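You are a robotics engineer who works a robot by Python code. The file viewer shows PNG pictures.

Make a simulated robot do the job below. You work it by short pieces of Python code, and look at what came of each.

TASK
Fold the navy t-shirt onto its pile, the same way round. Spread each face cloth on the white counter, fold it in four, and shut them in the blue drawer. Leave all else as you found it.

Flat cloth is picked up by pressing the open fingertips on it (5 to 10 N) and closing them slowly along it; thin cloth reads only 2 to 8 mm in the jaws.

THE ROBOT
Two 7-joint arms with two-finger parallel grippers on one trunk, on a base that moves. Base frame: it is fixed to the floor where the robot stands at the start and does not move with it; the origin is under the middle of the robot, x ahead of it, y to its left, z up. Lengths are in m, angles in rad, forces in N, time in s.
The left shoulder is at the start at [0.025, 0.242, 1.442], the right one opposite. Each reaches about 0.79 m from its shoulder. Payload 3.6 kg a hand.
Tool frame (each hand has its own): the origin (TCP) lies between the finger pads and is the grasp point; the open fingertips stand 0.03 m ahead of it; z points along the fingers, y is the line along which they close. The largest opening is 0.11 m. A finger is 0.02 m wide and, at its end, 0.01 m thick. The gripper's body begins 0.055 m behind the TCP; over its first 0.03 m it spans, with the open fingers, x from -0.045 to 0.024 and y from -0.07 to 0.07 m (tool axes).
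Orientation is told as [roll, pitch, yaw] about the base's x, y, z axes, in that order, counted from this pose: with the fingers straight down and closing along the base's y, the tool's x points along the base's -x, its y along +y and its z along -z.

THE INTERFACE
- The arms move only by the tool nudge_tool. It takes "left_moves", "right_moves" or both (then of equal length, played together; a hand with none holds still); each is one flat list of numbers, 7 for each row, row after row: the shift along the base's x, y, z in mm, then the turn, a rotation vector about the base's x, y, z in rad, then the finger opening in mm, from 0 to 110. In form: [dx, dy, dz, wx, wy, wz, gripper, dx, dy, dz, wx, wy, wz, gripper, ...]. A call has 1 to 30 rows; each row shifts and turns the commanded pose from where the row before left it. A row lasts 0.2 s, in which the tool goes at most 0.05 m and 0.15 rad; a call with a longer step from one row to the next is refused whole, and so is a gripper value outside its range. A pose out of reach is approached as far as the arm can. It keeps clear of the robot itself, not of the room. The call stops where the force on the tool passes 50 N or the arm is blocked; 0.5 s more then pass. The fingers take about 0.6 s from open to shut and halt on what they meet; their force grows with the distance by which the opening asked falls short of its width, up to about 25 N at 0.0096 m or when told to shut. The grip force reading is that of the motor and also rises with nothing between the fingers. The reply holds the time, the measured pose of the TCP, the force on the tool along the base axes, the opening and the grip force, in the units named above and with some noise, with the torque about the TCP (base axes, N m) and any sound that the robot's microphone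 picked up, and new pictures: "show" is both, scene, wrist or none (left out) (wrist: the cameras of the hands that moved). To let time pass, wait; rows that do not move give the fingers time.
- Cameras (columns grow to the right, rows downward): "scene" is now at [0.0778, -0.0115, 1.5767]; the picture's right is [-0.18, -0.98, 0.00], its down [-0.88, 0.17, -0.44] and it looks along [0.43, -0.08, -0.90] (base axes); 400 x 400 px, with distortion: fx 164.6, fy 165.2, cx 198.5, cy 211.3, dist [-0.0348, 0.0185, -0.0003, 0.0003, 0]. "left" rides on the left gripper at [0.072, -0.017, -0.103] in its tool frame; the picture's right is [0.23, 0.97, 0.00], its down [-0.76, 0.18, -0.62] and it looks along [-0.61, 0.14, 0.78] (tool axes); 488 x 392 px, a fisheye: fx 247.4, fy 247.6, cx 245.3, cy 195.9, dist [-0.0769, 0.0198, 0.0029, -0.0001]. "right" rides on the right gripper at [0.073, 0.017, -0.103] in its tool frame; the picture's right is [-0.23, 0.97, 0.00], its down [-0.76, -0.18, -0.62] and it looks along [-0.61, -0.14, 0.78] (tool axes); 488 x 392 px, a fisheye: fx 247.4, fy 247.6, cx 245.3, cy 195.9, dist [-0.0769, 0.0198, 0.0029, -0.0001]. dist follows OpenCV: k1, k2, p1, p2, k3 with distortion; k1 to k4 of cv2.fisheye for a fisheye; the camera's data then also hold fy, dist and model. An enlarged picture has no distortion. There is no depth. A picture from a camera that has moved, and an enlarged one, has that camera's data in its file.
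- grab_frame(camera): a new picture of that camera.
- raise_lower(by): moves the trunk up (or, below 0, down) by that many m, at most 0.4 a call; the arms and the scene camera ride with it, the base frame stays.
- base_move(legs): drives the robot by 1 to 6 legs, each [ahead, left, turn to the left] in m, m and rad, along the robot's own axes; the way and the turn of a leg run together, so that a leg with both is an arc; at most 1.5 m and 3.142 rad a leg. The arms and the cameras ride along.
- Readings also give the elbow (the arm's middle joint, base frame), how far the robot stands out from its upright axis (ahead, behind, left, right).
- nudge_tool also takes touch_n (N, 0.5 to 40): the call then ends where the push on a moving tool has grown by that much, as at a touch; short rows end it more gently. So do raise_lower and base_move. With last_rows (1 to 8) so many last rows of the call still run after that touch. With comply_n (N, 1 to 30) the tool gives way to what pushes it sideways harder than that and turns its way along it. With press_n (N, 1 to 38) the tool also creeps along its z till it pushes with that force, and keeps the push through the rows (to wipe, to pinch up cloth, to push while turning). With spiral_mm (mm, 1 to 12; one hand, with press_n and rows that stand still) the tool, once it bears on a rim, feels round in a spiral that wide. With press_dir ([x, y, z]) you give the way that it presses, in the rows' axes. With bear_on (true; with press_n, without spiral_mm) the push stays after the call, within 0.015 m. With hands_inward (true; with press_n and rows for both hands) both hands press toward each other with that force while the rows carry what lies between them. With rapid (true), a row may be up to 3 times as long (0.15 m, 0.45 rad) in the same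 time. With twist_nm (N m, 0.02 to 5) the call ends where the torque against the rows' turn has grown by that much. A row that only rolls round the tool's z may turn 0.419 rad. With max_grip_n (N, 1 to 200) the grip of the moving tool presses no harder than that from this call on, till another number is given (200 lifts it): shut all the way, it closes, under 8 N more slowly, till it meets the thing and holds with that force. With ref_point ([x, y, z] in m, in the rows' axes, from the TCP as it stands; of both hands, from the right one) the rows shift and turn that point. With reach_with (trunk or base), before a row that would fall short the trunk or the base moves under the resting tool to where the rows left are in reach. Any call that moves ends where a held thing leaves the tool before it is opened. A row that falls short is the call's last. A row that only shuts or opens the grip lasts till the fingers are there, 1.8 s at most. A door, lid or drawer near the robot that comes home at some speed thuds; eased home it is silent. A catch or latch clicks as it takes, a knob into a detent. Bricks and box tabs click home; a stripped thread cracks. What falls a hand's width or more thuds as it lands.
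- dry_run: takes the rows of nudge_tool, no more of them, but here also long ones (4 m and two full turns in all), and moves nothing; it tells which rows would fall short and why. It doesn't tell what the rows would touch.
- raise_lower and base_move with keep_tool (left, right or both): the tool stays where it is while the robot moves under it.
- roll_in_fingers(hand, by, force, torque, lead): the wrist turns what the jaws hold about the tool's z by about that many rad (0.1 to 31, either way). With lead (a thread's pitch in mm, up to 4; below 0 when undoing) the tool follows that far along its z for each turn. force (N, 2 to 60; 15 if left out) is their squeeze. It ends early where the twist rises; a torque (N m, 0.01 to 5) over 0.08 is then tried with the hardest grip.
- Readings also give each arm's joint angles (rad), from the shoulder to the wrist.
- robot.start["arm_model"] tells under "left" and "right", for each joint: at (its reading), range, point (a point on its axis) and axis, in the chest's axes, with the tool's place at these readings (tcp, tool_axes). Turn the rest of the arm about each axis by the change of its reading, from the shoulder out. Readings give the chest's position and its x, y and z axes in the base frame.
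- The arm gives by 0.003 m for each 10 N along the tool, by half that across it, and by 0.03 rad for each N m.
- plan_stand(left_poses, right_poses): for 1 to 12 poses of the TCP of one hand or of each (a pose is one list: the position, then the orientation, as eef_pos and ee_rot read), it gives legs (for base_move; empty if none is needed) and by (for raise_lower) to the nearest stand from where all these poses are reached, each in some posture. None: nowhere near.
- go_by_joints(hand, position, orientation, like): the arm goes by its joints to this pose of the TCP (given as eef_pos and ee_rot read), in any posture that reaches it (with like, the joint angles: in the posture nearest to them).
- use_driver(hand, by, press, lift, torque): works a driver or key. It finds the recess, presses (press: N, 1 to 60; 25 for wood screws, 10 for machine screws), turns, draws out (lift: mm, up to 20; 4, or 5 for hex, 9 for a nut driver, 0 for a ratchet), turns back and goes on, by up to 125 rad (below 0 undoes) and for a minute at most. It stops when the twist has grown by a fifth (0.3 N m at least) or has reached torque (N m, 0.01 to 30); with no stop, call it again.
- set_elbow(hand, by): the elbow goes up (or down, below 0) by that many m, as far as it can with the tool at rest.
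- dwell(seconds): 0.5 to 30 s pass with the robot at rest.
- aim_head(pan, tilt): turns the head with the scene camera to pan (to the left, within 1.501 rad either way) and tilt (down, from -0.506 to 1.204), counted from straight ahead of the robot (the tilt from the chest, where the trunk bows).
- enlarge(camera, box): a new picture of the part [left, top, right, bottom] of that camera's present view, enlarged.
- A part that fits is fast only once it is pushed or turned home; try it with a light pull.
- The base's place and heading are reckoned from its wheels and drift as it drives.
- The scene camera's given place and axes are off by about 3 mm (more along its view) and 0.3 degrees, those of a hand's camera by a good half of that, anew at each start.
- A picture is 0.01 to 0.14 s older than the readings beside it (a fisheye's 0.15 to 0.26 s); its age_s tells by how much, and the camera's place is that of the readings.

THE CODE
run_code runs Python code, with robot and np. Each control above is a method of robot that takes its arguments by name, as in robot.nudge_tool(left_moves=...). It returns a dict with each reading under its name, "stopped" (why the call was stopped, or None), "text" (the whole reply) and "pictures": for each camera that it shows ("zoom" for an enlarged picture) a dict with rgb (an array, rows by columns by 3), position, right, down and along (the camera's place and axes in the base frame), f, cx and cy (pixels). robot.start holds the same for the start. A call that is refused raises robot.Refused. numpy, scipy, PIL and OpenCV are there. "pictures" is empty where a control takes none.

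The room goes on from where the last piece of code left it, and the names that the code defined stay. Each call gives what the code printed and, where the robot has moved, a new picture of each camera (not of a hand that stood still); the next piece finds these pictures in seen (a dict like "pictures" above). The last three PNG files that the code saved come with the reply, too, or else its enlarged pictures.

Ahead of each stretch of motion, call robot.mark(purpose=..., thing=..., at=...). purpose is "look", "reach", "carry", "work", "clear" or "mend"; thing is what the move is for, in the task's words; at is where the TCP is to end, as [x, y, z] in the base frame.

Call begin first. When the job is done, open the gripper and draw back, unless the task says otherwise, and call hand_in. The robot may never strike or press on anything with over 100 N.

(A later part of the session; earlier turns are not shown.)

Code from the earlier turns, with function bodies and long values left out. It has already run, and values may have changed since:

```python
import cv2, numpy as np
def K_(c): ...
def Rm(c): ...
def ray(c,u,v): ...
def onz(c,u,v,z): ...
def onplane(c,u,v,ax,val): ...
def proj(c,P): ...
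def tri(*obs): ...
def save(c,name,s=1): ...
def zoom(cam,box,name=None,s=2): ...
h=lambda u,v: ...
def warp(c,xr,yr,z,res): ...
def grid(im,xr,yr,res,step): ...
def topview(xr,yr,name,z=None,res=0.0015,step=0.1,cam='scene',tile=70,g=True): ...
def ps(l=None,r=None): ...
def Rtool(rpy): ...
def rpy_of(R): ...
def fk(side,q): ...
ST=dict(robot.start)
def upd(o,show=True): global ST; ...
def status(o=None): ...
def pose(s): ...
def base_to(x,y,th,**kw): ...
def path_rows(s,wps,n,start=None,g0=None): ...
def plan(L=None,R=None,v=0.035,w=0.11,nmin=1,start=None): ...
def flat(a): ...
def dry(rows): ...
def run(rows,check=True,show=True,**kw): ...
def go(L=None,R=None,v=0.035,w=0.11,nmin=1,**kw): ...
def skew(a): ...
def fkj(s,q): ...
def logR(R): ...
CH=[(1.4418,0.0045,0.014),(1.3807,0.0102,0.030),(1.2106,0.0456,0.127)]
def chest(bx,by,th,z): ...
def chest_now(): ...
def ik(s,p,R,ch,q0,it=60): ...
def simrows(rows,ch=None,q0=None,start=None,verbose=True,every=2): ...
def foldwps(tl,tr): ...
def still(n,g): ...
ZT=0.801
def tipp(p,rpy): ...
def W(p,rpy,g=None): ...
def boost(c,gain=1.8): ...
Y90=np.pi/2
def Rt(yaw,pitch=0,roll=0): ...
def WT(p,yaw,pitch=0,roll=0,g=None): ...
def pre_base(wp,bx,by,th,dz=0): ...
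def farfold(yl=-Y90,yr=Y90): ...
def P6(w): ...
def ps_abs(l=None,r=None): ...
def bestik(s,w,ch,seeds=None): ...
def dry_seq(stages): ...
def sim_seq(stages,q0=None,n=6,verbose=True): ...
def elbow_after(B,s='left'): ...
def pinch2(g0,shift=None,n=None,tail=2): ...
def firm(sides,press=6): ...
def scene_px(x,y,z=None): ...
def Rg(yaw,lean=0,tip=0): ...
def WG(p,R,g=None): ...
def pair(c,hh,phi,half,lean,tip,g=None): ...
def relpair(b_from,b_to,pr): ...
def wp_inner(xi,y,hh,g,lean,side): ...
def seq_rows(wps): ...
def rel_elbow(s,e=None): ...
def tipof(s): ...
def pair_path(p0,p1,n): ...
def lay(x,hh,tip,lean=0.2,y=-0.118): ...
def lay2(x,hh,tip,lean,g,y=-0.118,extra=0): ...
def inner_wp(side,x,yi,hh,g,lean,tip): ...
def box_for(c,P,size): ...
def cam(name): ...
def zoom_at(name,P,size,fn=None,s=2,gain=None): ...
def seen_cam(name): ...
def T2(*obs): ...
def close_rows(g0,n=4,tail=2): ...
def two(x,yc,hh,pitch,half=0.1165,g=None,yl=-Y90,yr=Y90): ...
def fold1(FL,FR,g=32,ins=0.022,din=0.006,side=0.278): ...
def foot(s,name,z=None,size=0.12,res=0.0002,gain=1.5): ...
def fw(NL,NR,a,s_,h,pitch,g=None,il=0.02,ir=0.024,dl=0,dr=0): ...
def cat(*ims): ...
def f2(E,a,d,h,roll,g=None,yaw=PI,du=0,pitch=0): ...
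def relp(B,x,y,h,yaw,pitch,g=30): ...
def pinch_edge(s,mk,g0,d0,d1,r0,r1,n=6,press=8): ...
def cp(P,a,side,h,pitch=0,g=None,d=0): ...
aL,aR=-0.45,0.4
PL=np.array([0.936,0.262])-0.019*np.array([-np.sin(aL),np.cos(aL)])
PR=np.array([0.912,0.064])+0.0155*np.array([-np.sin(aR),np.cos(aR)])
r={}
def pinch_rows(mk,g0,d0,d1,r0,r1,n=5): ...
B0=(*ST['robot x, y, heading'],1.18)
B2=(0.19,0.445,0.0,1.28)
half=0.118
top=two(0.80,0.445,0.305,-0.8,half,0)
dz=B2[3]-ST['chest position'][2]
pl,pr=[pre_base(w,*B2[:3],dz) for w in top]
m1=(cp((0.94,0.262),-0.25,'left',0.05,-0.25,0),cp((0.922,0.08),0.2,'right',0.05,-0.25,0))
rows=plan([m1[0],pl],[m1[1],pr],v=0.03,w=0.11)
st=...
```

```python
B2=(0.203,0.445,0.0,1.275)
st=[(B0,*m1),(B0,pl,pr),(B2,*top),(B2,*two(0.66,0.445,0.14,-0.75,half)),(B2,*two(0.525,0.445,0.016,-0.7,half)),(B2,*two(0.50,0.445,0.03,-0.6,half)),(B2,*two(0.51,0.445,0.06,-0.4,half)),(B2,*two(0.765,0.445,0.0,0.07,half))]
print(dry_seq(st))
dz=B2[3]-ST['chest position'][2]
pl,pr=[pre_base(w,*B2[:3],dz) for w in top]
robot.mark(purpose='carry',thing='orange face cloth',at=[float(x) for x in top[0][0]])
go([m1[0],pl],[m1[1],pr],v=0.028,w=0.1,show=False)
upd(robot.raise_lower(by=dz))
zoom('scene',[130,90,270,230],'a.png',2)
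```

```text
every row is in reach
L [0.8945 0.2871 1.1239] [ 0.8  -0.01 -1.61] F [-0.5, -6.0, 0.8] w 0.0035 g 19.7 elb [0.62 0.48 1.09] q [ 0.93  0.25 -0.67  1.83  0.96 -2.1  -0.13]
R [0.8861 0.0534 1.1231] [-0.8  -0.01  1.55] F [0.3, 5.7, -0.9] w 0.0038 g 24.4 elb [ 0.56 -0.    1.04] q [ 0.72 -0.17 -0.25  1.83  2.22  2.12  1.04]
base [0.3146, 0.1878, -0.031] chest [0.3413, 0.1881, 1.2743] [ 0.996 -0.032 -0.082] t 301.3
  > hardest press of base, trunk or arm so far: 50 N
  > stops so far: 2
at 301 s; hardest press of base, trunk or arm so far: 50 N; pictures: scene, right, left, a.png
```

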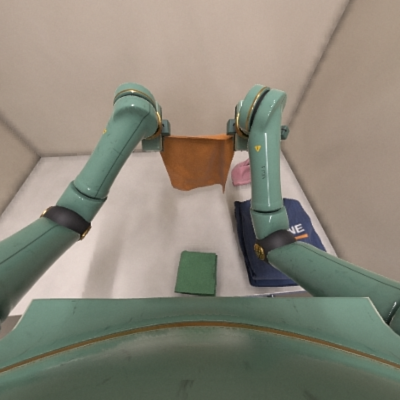

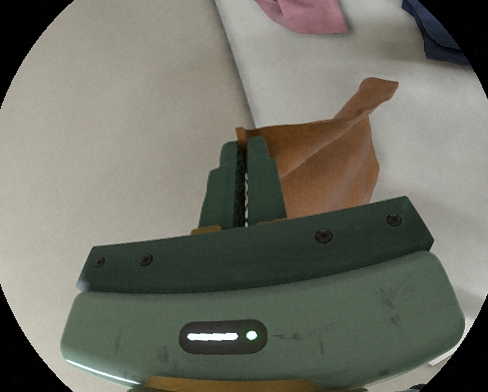

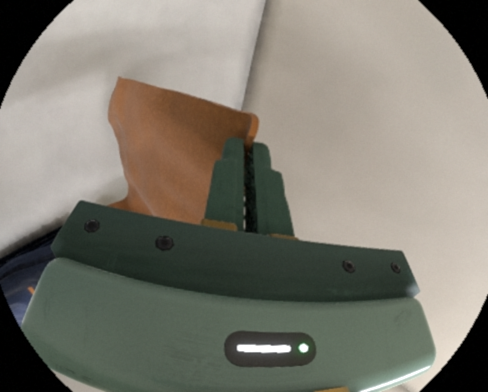

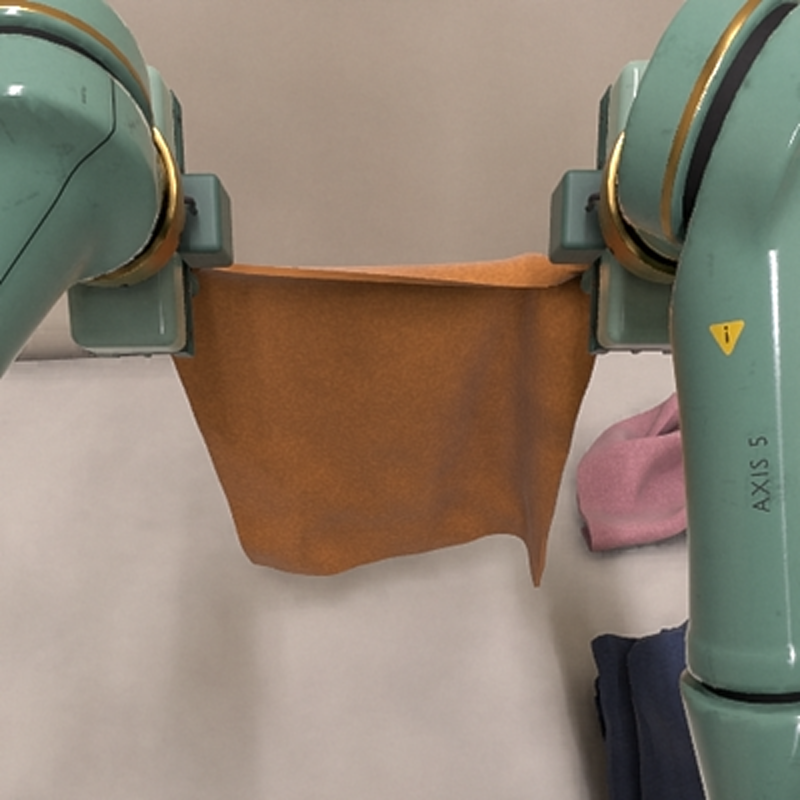

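```python
run({'left':np.array([[0,-4,0,0,0,0,0.]]),'right':np.array([[0,4,0,0,0,0,0.]])},check=False,show=False)
print(ST['left_force'],ST['right_force'])
base_to(*B2[:3])
zoom('scene',[130,90,270,230],'a.png',2)
for s in('left','right'):
    c=robot.grab_frame(camera=s)['pictures'][s]; save(boost(c,1.1),s[0]+'.png',1.64)
```

```text
[-0.4, -2.5, 0.7] [0.2, 2.0, -0.8]
L [0.7774 0.5558 1.1239] [ 0.8  -0.01 -1.57] F [-0.2, -2.3, 0.6] w 0.0035 g 20.2 elb [0.49 0.74 1.09] q [ 0.94  0.24 -0.67  1.82  0.96 -2.11 -0.13]
R [0.778  0.3275 1.1229] [-0.8  -0.    1.58] F [0.4, 1.8, -0.9] w 0.0038 g 24.5 elb [0.45 0.26 1.05] q [ 0.73 -0.18 -0.26  1.82  2.21  2.12  1.04]
base [0.1988, 0.4381, 0.007] chest [0.2276, 0.4391, 1.2744] [ 0.997  0.004 -0.081] t 306.7
  > hardest press of base, trunk or arm so far: 50 N
  > stops so far: 2
at 308 s; hardest press of base, trunk or arm so far: 50 N; pictures: scene, right, left, a.png, l.png, r.png
```

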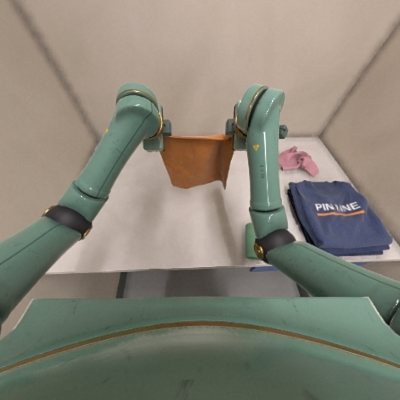

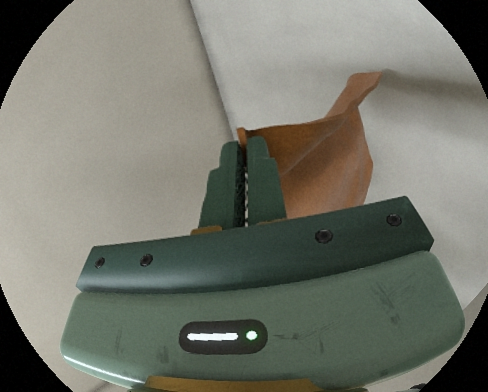

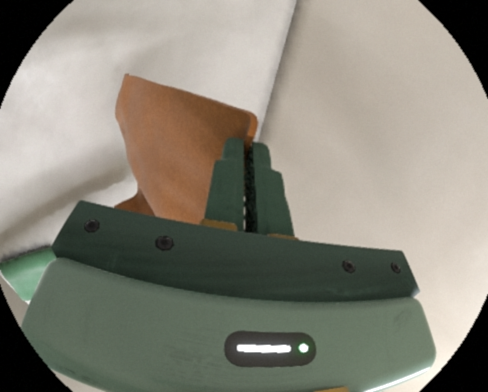

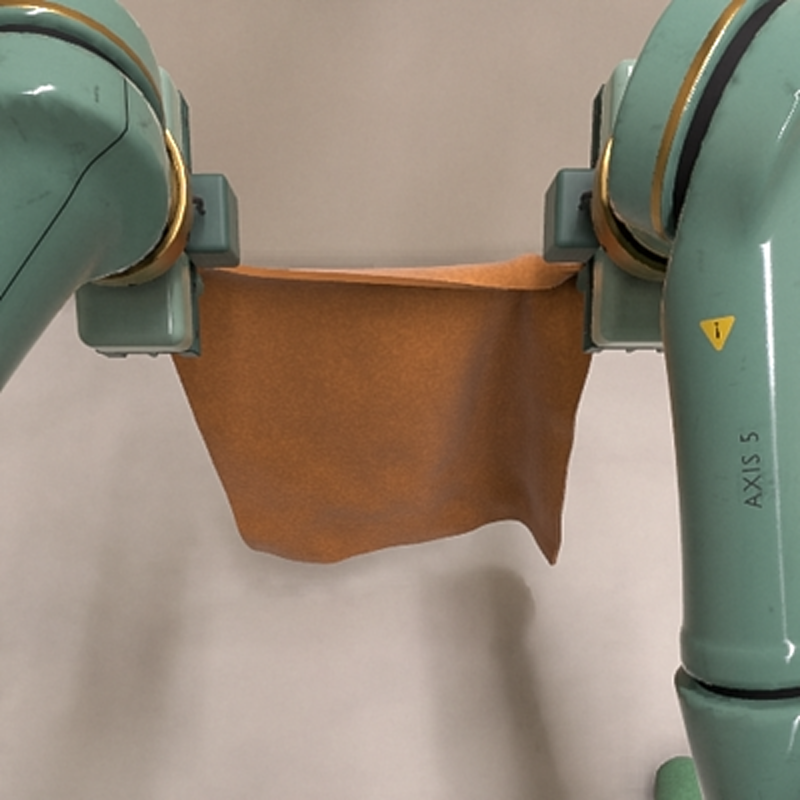

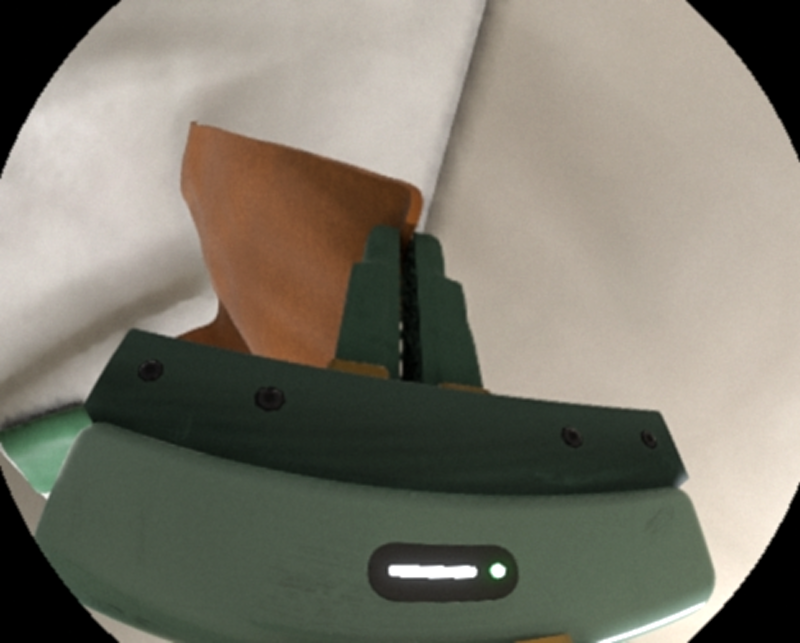

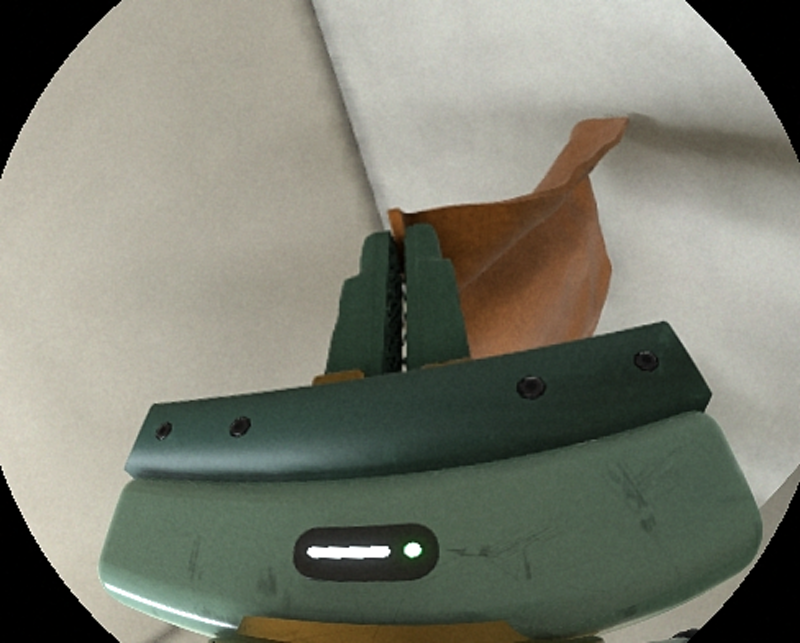

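```python
cs=zoom('scene',[130,90,270,230]); cl=robot.grab_frame(camera='left')['pictures']['left']; cr=robot.grab_frame(camera='right')['pictures']['right']
print('BR',T2((cs,553,566,2),(cr,627,118,1.64)))
print('BL',T2((cs,247,543,2),(cl,193,122,1.64)))
print('wave',T2((cs,515,520,2),(cl,218,305,1.64)))
print(tipof('left'),tipof('right'))
save(boost(zoom('right',[220,40,400,220]),1.4),'r.png',1.64)
save(boost(zoom('left',[100,50,280,230]),1.3),'l.png',1.64)
```

```text
BR (array([0.7792, 0.3203, 0.8723]), [0.0012, 0.0012])
BL (array([0.7943, 0.5569, 0.8755]), [0.0038, 0.0038])
wave (array([0.8318, 0.3463, 0.8573]), [0.0064, 0.0064])
[0.7988 0.5558 1.1029] [0.7994 0.3279 1.1019]
at 311 s; hardest press of base, trunk or arm so far: 50 N; pictures: r.png, l.png
```

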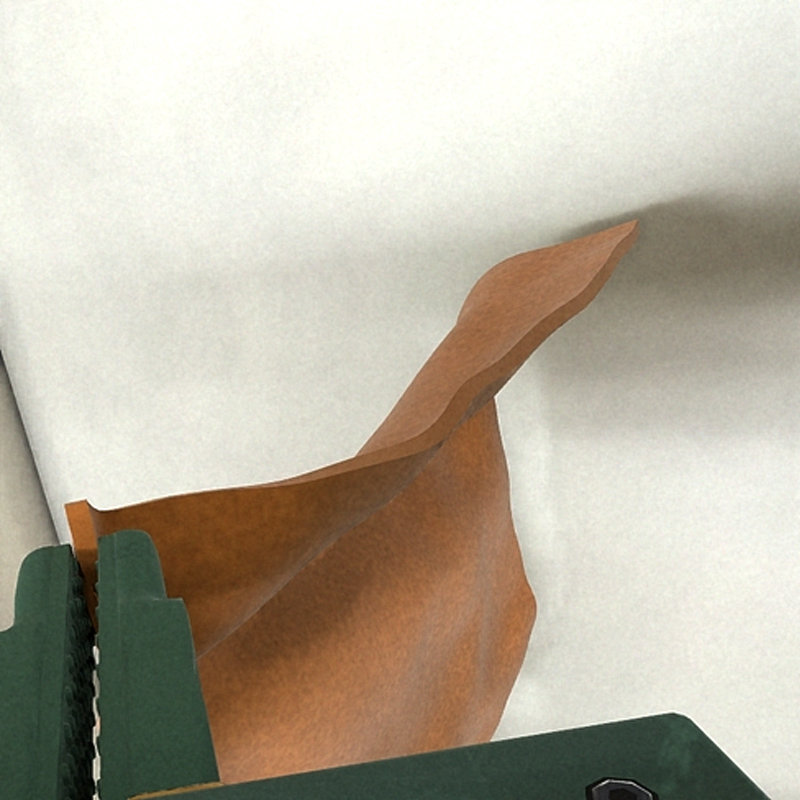

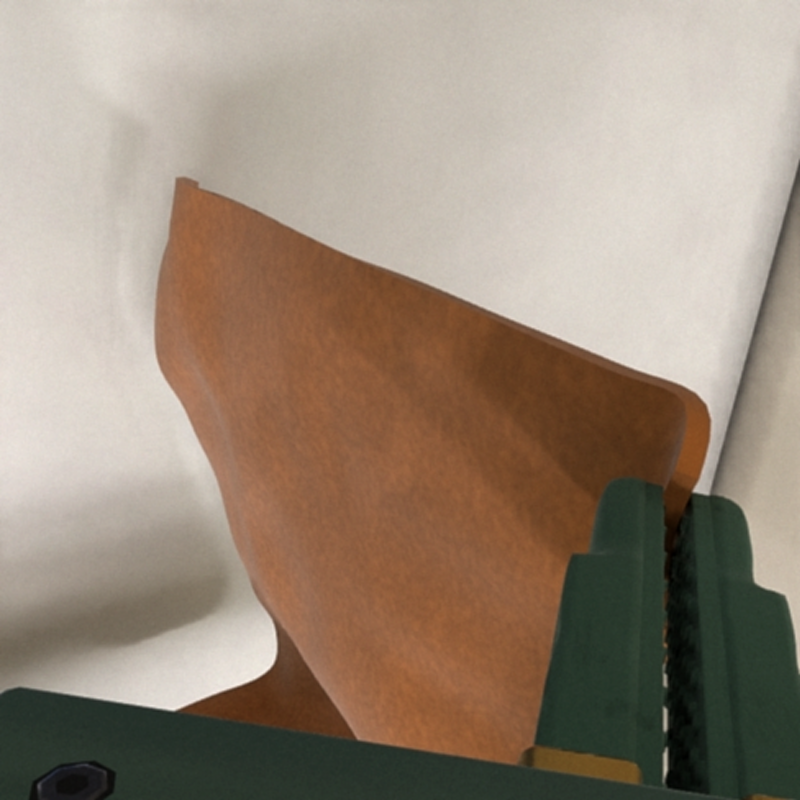

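```python
yc=0.434; half=0.111
P=[two(0.797,yc+0.003,0.262,-0.8,half,0),two(0.66,yc,0.135,-0.75,half,0),two(0.53,yc,0.015,-0.7,half,0)]
rows=plan([p[0] for p in P],[p[1] for p in P],v=0.024,w=0.07); print(len(rows['left']),dry(rows))
robot.mark(purpose='work',thing='orange face cloth, spread',at=[float(x) for x in P[-1][0][0]])
run(rows)
topview((0.44,0.84),(0.22,0.62),'a.png',res=0.0005,step=0.05,z=ZT+0.003)
for s in('left','right'):
    c=robot.grab_frame(camera=s)['pictures'][s]; save(boost(c,1.1),s[0]+'.png',1.64)
```

```text
17 every row is in reach
L [0.51   0.5464 0.8392] [ 0.7   0.   -1.57] F [-0.3, -0.5, 0.5] w 0.0035 g 20.5 elb [0.29 0.82 0.99] q [ 0.19  0.53 -1.19  2.1   0.14 -1.7   0.22]
R [0.51   0.324  0.8402] [-0.7   0.    1.57] F [0.2, 0.1, -0.4] w 0.0038 g 24.7 elb [0.13 0.2  0.98] q [-0.4   0.04 -0.48  2.12  2.31  1.23  1.73]
base [0.1988, 0.4382, 0.008] chest [0.2268, 0.4406, 1.2748] [ 0.997  0.004 -0.08 ] t 314.9
  > left joints allow a turn about the tool's z of: [4.538, -2.793]
  > right joints allow a turn about the tool's z of: [0.349, -6.283]
  > hardest press of base, trunk or arm so far: 50 N
  > stops so far: 2
at 315 s; hardest press of base, trunk or arm so far: 50 N; pictures: scene, right, left, a.png, l.png, r.png
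```

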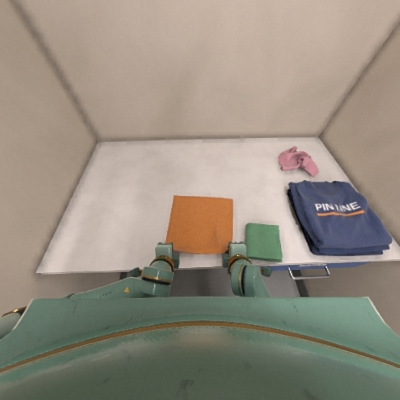

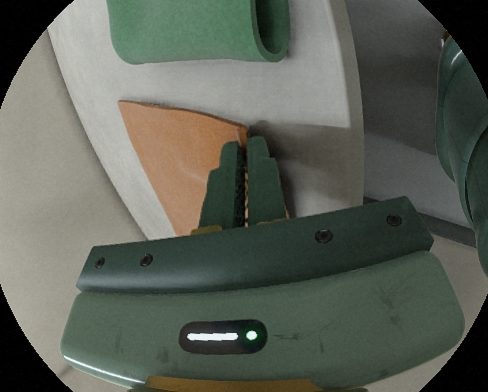

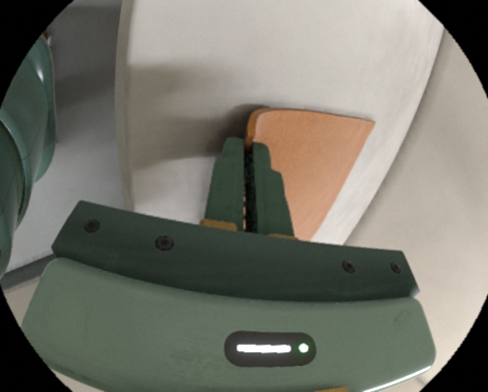

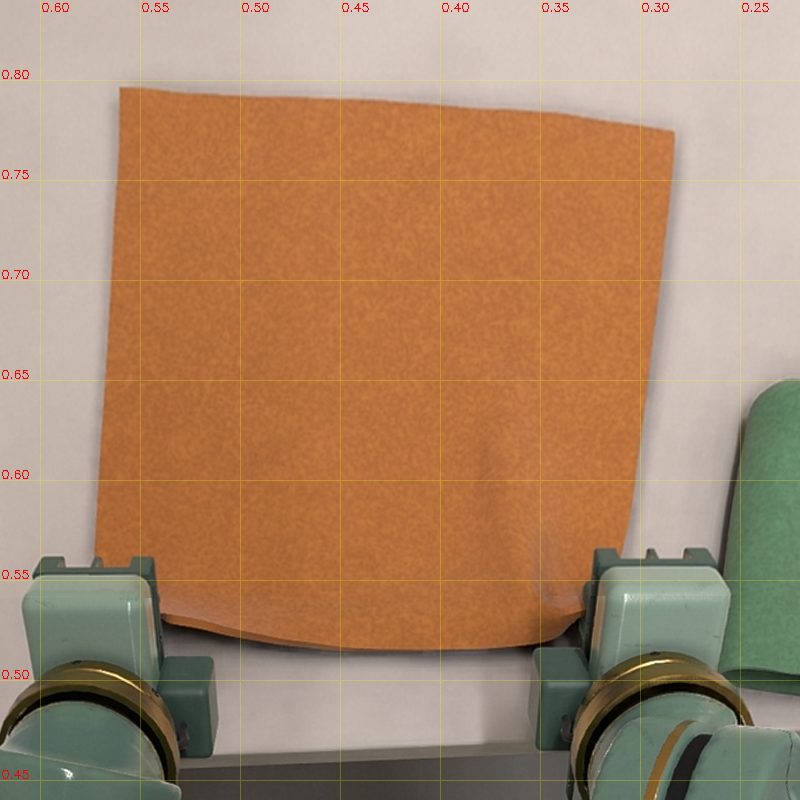

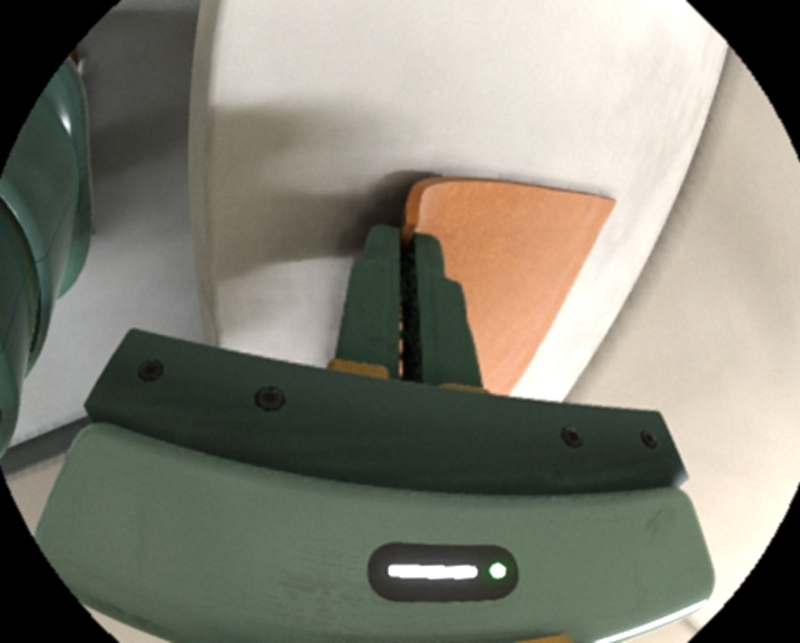

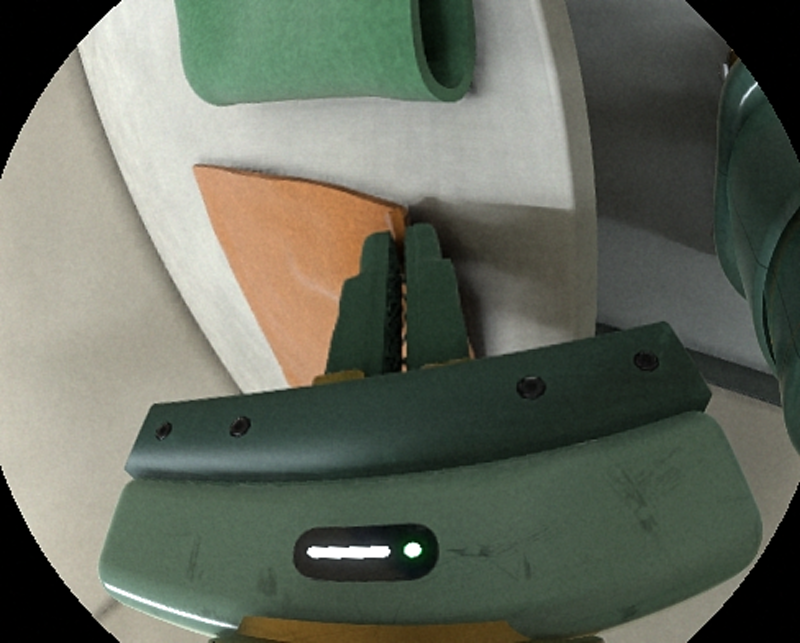

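```python
def two2(xl,xr,h,p,g,yl=0.546,yr=0.323): return WT((xl,yl,h),-Y90,p,g=g),WT((xr,yr,h),Y90,p,g=g)
e=two2(0.514,0.527,0.016,-0.7,0)
r1=plan([e[0]],[e[1]],v=0.008)
P=[two2(0.512,0.525,0.018,-0.7,16),two2(0.497,0.508,0.025,-0.62,20),two2(0.50,0.508,0.06,-0.42,26)]
r2=plan([p[0] for p in P],[p[1] for p in P],v=0.014,w=0.07,start={'left':e[0][:2],'right':e[1][:2]})
rows={s:np.r_[r1[s],still(2,15),r2[s]] for s in r1}
for s in rows:
    n=len(r1[s])+2; rows[s][n:,6]=np.maximum(rows[s][n:,6],15)
print(np.round(rows['left'],1)); print(dry(rows))
```

```text
[[ -7.7  -0.2   0.4  -0.    0.    0.    0. ]
 [ -7.7  -0.2   0.4   0.    0.    0.    0. ]
 [  0.    0.    0.    0.    0.    0.   15. ]
 [  0.    0.    0.    0.    0.    0.   15. ]
 [ -4.6   0.    3.6   0.    0.    0.   16.8]
 [-10.5   0.    7.8  -0.    0.1   0.   20.2]
 [  0.6   0.   11.9  -0.    0.1  -0.   22.5]
 [  3.7   0.   15.8  -0.    0.1   0.   24.8]
 [  3.9   0.    9.3   0.    0.    0.   26. ]]
every row is in reach
at 315 s; hardest press of base, trunk or arm so far: 50 N; pictures: scene
```

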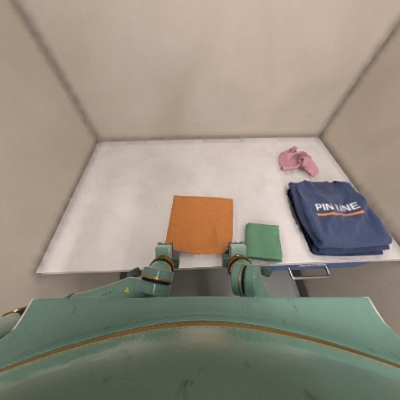

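```python
robot.mark(purpose='clear',thing='orange face cloth',at=[float(x) for x in P[-1][0][0]])
run(rows)
topview((0.44,0.84),(0.22,0.62),'a.png',res=0.0005,step=0.05,z=ZT+0.003)
for s in('left','right'):
    c=robot.grab_frame(camera=s)['pictures'][s]; save(boost(c,1.1),s[0]+'.png',1.64)
```

```text
L [0.4878 0.5459 0.8886] [ 0.42  0.   -1.57] F [-0.4, -0.3, 0.2] w 0.0251 g 0.2 elb [0.27 0.78 0.98] q [ 0.11  0.41 -0.93  2.3   0.67 -2.17  0.16]
R [0.4958 0.3227 0.888 ] [-0.42 -0.    1.57] F [-0.2, -0.2, -0.3] w 0.0251 g 0.2 elb [0.16 0.23 0.97] q [-0.28 -0.04 -0.46  2.3   2.16  1.94  1.25]
base [0.1987, 0.4382, 0.008] chest [0.2268, 0.4402, 1.274] [ 0.997  0.004 -0.081] t 317.5
  > left joints allow a turn about the tool's z of: [4.363, -1.745]
  > right joints allow a turn about the tool's z of: [0.0, -5.76]
  > hardest press of base, trunk or arm so far: 50 N
  > stops so far: 2
at 317 s; hardest press of base, trunk or arm so far: 50 N; pictures: scene, right, left, a.png, l.png, r.png
```

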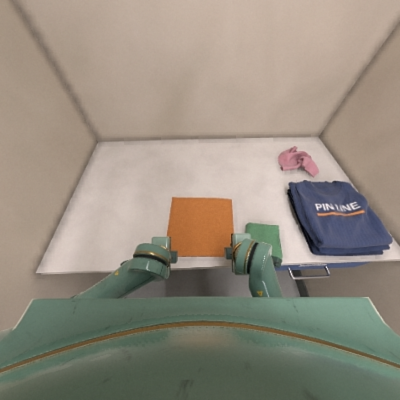

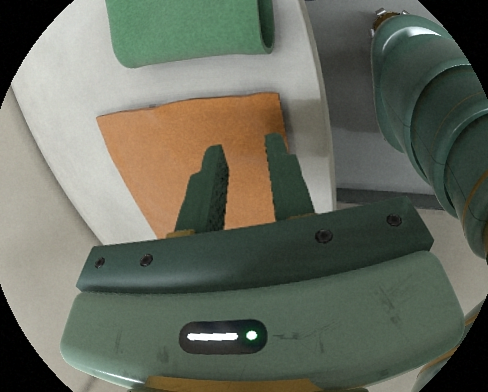

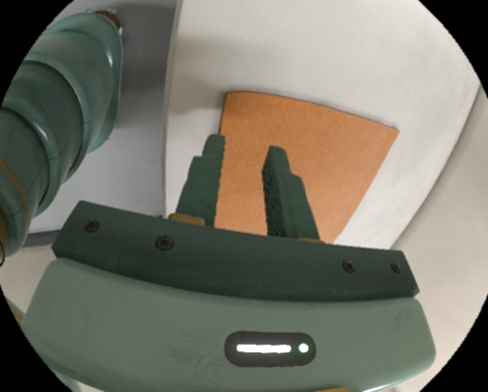

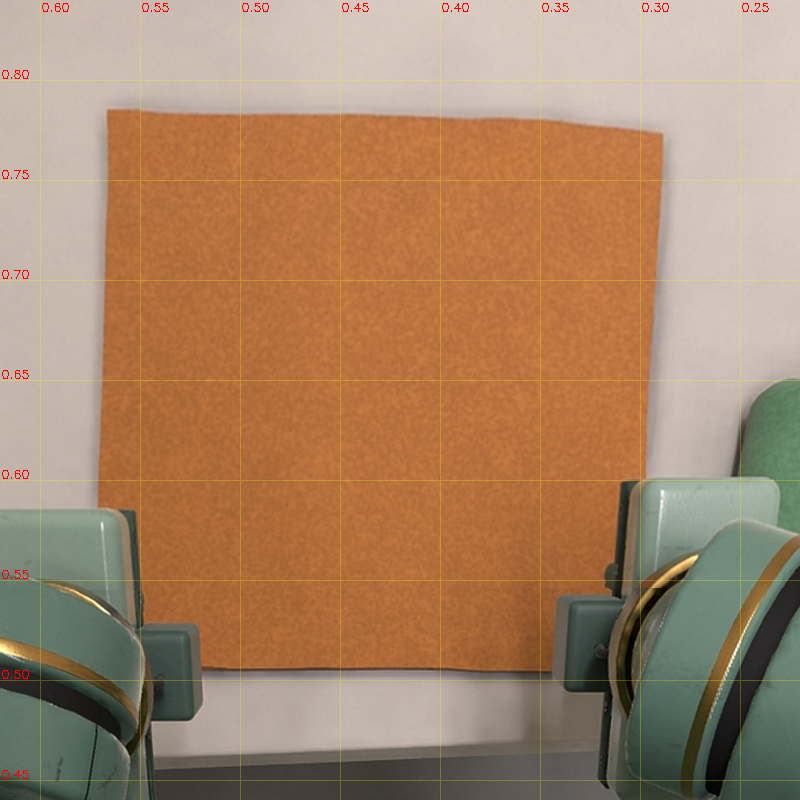

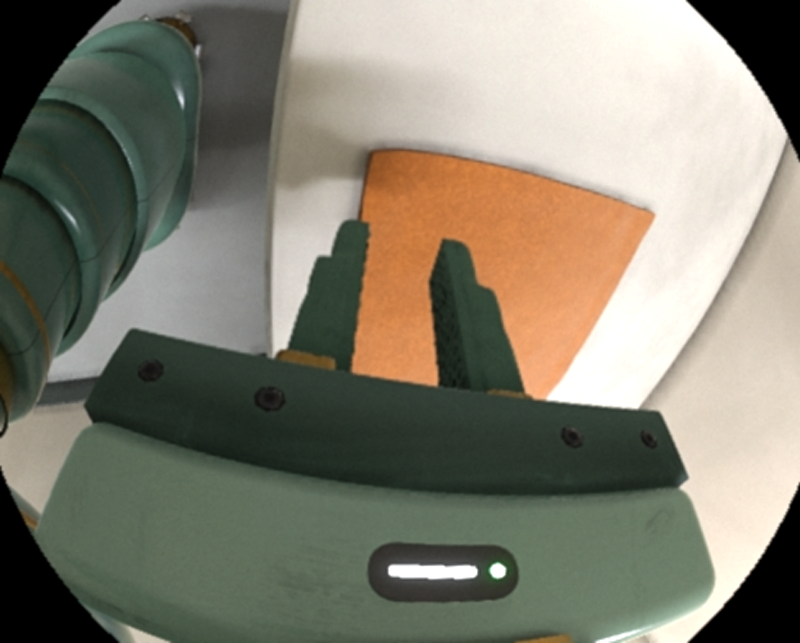

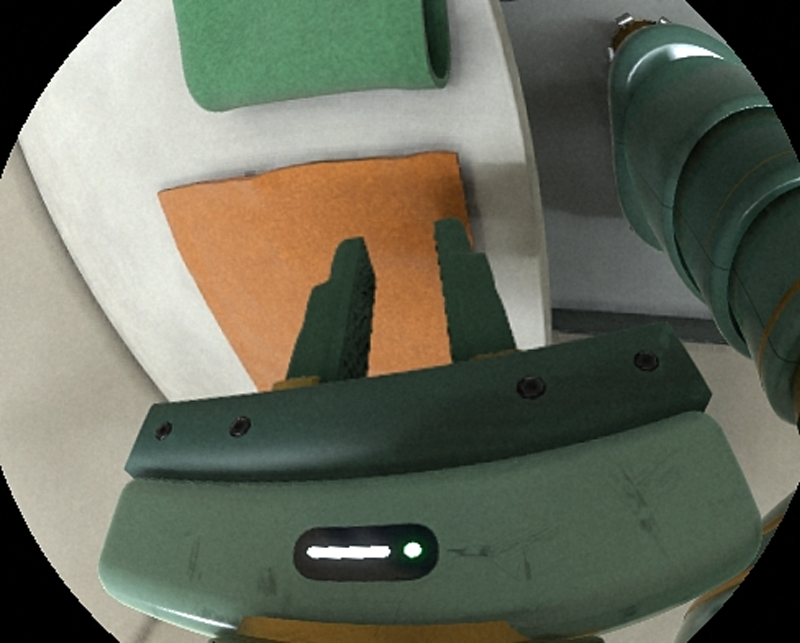

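```python
a=-0.03; u=np.array([np.cos(a),np.sin(a)]); v=np.array([-u[1],u[0]])
FL=np.array([0.785,0.566]); FR=np.array([0.7735,0.289])
QL=FL-0.02*v; QR=FR+0.02*v+[0.001,0]
def far(d,h,p,g=None): return cp(QL,a,'left',h,p,g,d),cp(QR,a,'right',h,p,g,d)
for z in(1.274,1.25,1.235):
  for p in(0,0.06):
    B=(0.1987,0.4382,0.008,z)
    st=[(B,*far(-0.012,0.01,p)),(B,*far(-0.012,0.0,p)),(B,*far(-0.14,0.11,-0.35)),(B,*far(-0.255,0.018,-0.7)),(B,*far(-0.28,0.025,-0.62)),(B,*far(-0.28,0.06,-0.42))]
    print(z,p,dry_seq(st)[:330].replace('\n',' '))
```

```text
1.274 0 every row is in reach
1.274 0.06 left hand would fall short: row 1, 2 (row 1: the arm is stretched; short by 0.005 m and 0.0 rad; another posture of the arm reaches the last pose; with reach_with the robot looks for a place from which the rows are in reach)
1.25 0 every row is in reach
1.25 0.06 every row is in reach
1.235 0 right hand would fall short: row 5, 6 (row 5: the arm would meet the robot's body; short by 0.012 m and 0.035 rad; another posture of the arm reaches the last pose; with reach_with the robot looks for a place from which the rows are in reach)
1.235 0.06 right hand would fall short: row 5, 6 (row 5: the arm would meet the robot's body; short by 0.012 m and 0.035 rad; another posture of the arm reaches the last pose; with reach_with the robot looks for a place from which the rows are in reach)
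at 317 s; hardest press of base, trunk or arm so far: 50 N; pictures: scene
```

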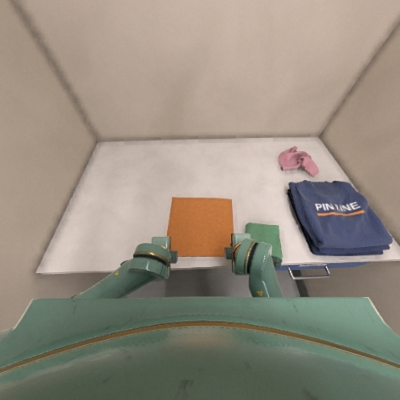

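```python
hv=far(-0.012,0.011,0.07,30)
robot.mark(purpose='reach',thing='orange face cloth, far corners',at=[float(x) for x in hv[0][0]])
upd(robot.raise_lower(by=1.251-ST['chest position'][2]),False)
m=far(-0.06,0.04,-0.05,30)
go([m[0],hv[0]],[m[1],hv[1]],v=0.04)
save(cat(foot('left',None,gain=1.0),foot('right',None,gain=1.2)),'a.png')
topview((0.44,0.84),(0.22,0.62),'b.png',res=0.0005,step=0.05,z=ZT+0.003)
```

```text
L [0.7746 0.5469 0.8416] [-0.07  0.   -1.61] F [-0.7, -0.1, 0.3] w 0.0311 g 0.2 elb [0.51 0.63 1.09] q [ 1.04 -0.14 -0.41  0.53  0.86 -1.85 -0.7 ]
R [0.7652 0.3092 0.8406] [0.07 0.   1.54] F [0.0, -0.5, -0.1] w 0.0311 g 0.2 elb [0.49 0.26 1.06] q [ 0.9  -0.2  -0.01  0.75  2.36  2.01  1.09]
base [0.1987, 0.4382, 0.008] chest [0.2327, 0.4405, 1.2516] [ 0.995  0.005 -0.096] t 320.7
  > left joints allow a turn about the tool's z of: [2.269, -3.84]
  > right joints allow a turn about the tool's z of: [1.92, -4.189]
  > hardest press of base, trunk or arm so far: 50 N
  > stops so far: 2
at 321 s; hardest press of base, trunk or arm so far: 50 N; pictures: scene, right, left, a.png, b.png
```

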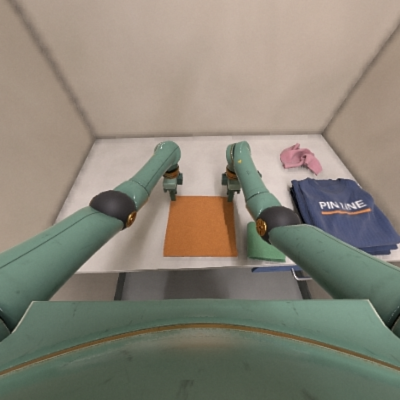

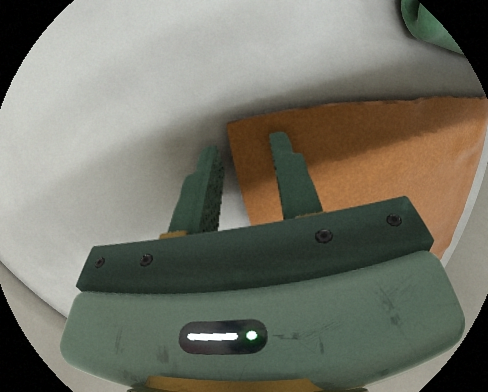

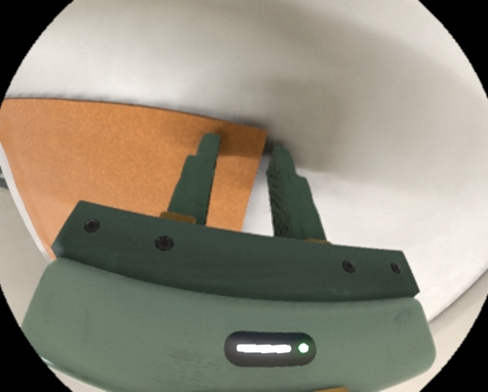

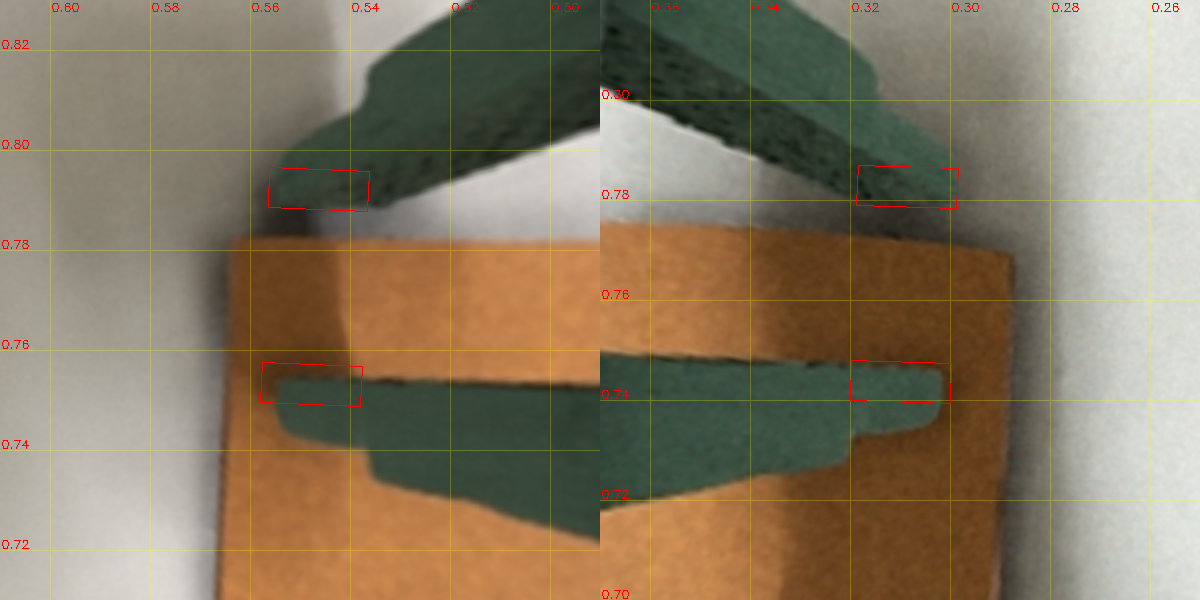

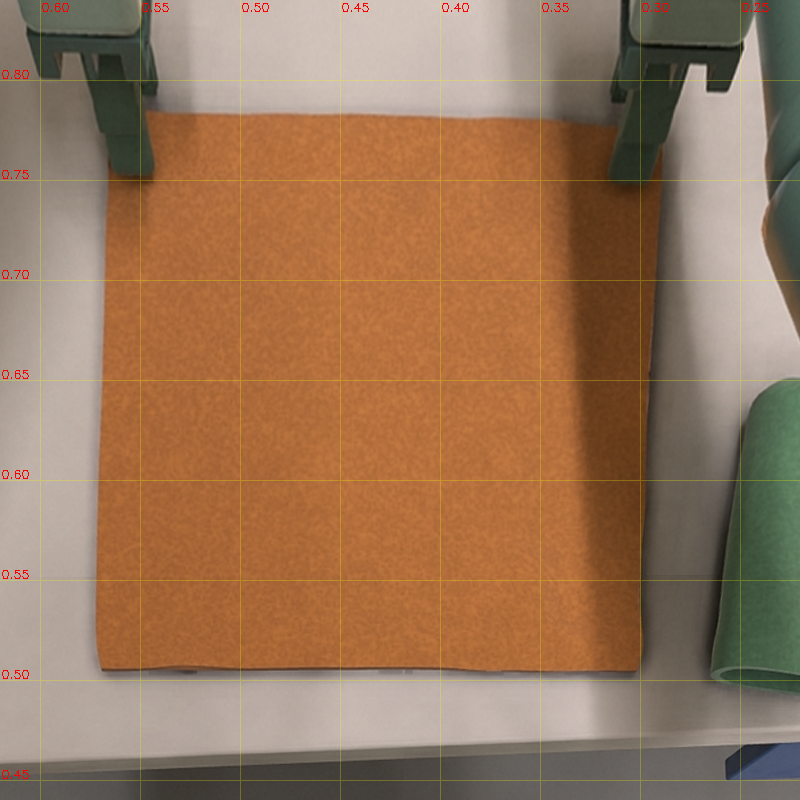

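```python
robot.mark(purpose='work',thing='orange face cloth, pinch far corners',at=[0.762,0.547,0.833])
r={}
for s,d in(('left',-3),('right',-4)):
    a_=still(6,30); a_[0,:2]=d*u; a_[0,2]=-4; r[s]=a_
run(r,check=False,press_n=7,show=False)
print([ (ST[s+'_force'],ST[s+'_wrist_torque'],round(tipof(s)[2]-ZT,4)) for s in('left','right')])
rows={s:pinch_rows(lambda d,p,g:cp(Q,a,s,0,p,g,d),30,-0.015,-0.022,0.07,0.12) for s,Q in(('left',QL),('right',QR))}
run(rows,check=False,press_n=7,show=False); firm(['left','right']); status()
save(cat(boost(zoom('left',[160,70,340,250]),1.1),boost(zoom('right',[160,70,340,250]),1.5)),'a.png',1.3)
topview((0.44,0.84),(0.22,0.62),'b.png',res=0.0005,step=0.05,z=ZT+0.003)
```

```text
[([-1.3, 0.4, 6.4], [0.02, 0.08, -0.02], np.float64(0.002)), ([0.4, -0.8, 4.1], [0.01, 0.06, 0.02], np.float64(-0.0011))]
L [0.7664 0.5466 0.8335] [-0.12  0.   -1.61] F [0.8, -0.1, 4.5] w 0.0043 g 25.1 elb [0.52 0.62 1.11] q [ 1.1  -0.17 -0.42  0.36  0.85 -1.78 -0.75]
R [0.7555 0.3098 0.8301] [0.12 0.   1.54] F [-0.4, -1.0, 7.6] w 0.0049 g 15.6 elb [0.5  0.26 1.06] q [ 0.91 -0.2   0.    0.69  2.36  2.    1.09]
base [0.1988, 0.4382, 0.008] chest [0.2316, 0.4404, 1.2518] [ 0.996  0.004 -0.095] t 325.6
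  > right joints allow a turn about the tool's z of: [1.92, -4.189]
  > hardest press of base, trunk or arm so far: 50 N
  > stops so far: 2
L [0.7664 0.5466 0.8335] [-0.12  0.   -1.61] F [0.8, -0.1, 4.5] w 0.0043 g 25.1 elb [0.52 0.62 1.11] q [ 1.1  -0.17 -0.42  0.36  0.85 -1.78 -0.75]
R [0.7555 0.3098 0.8301] [0.12 0.   1.54] F [-0.4, -1.0, 7.6] w 0.0049 g 15.6 elb [0.5  0.26 1.06] q [ 0.91 -0.2   0.    0.69  2.36  2.    1.09]
base [0.1988, 0.4382, 0.008] chest [0.2316, 0.4404, 1.2518] [ 0.996  0.004 -0.095] t 325.6
at 326 s; hardest press of base, trunk or arm so far: 50 N; pictures: scene, right, left, a.png, b.png
```

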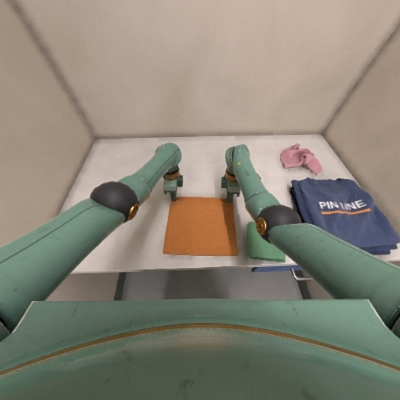

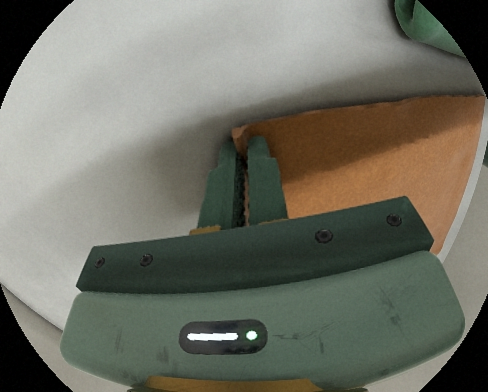

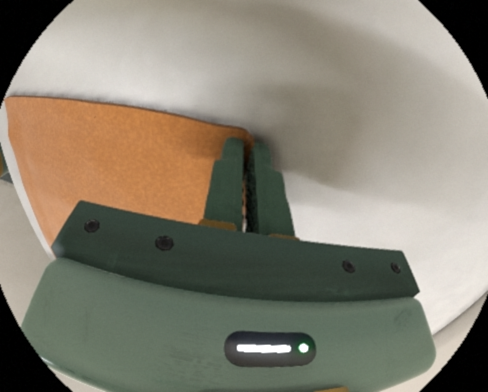

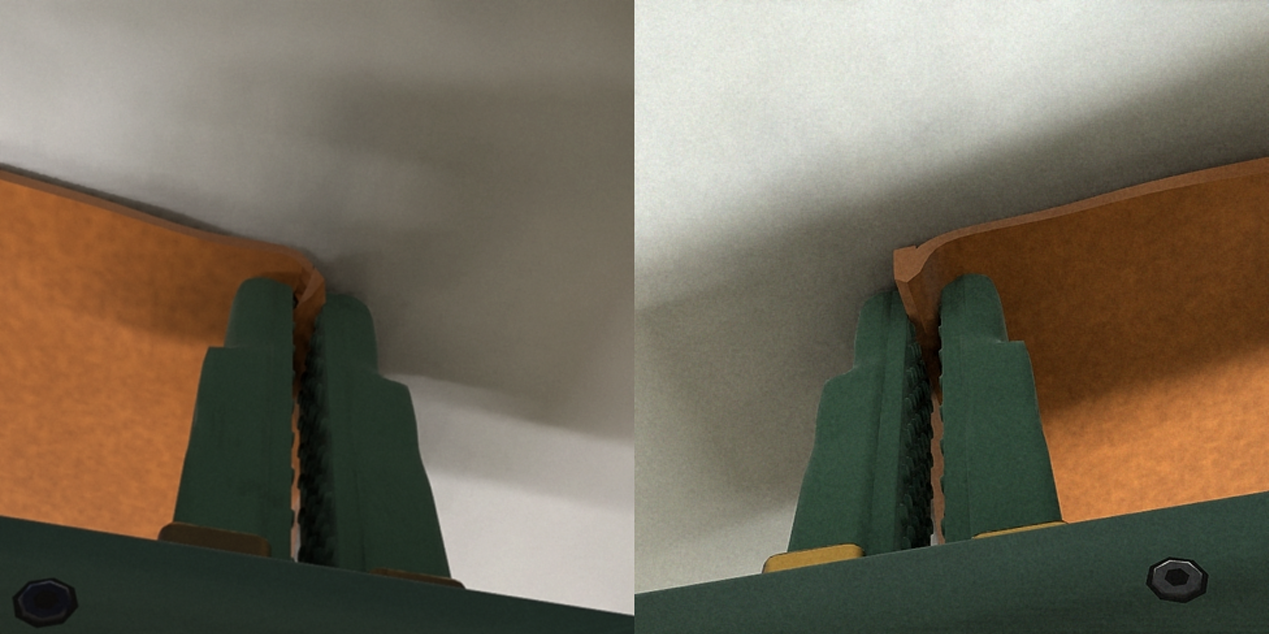

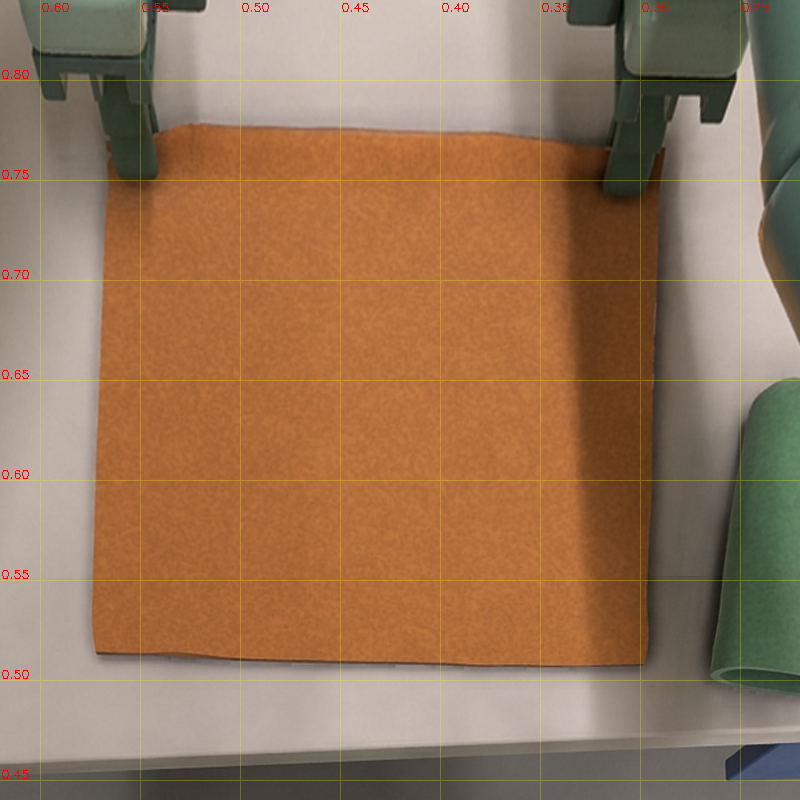

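```python
NL=np.array([0.513,0.572]); NR=np.array([0.507,0.298]); a=-0.025
P=[fw(NL,NR,a,*x,g=0,il=il,ir=ir,dl=dl) for x,il,ir,dl in(((0.226,0.026,0.0),0.02,0.019,0.004),((0.143,0.108,-0.33),0.0195,0.021,0.002),((0.075,0.068,-0.55),0.019,0.022,0),((0.03,0.02,-0.7),0.019,0.022,-0.003))]
robot.mark(purpose='work',thing='orange face cloth, first fold',at=[float(x) for x in P[-1][0][0]])
go([p[0] for p in P],[p[1] for p in P],v=0.02,w=0.07)
topview((0.44,0.84),(0.22,0.62),'a.png',res=0.0005,step=0.05,z=ZT+0.005)
zl=zoom('left',[150,70,350,230]); zr=zoom('right',[160,60,360,220])
save(cat(boost(zl,1.1),boost(zr,1.3)),'l.png',1.3)
```

```text
L [0.5188 0.5531 0.8409] [ 0.7 -0.  -1.6] F [-0.4, -0.6, 0.7] w 0.0041 g 25.0 elb [0.23 0.79 0.96] q [-0.03  0.44 -0.89  2.2   0.09 -1.62 -0.13]
R [0.5175 0.3188 0.8405] [-0.69 -0.01  1.54] F [0.2, -0.2, -0.1] w 0.0043 g 25.1 elb [0.14 0.2  0.96] q [-0.37  0.05 -0.49  2.21  2.27  1.35  1.7 ]
base [0.1988, 0.4382, 0.008] chest [0.2323, 0.4403, 1.2513] [ 0.995  0.004 -0.096] t 329.3
  > left joints allow a turn about the tool's z of: [4.538, -1.745]
  > right joints allow a turn about the tool's z of: [0.349, -6.283]
  > hardest press of base, trunk or arm so far: 50 N
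  > stops so far: 2
at 329 s; hardest press of base, trunk or arm so far: 50 N; pictures: scene, right, left, a.png, l.png
```

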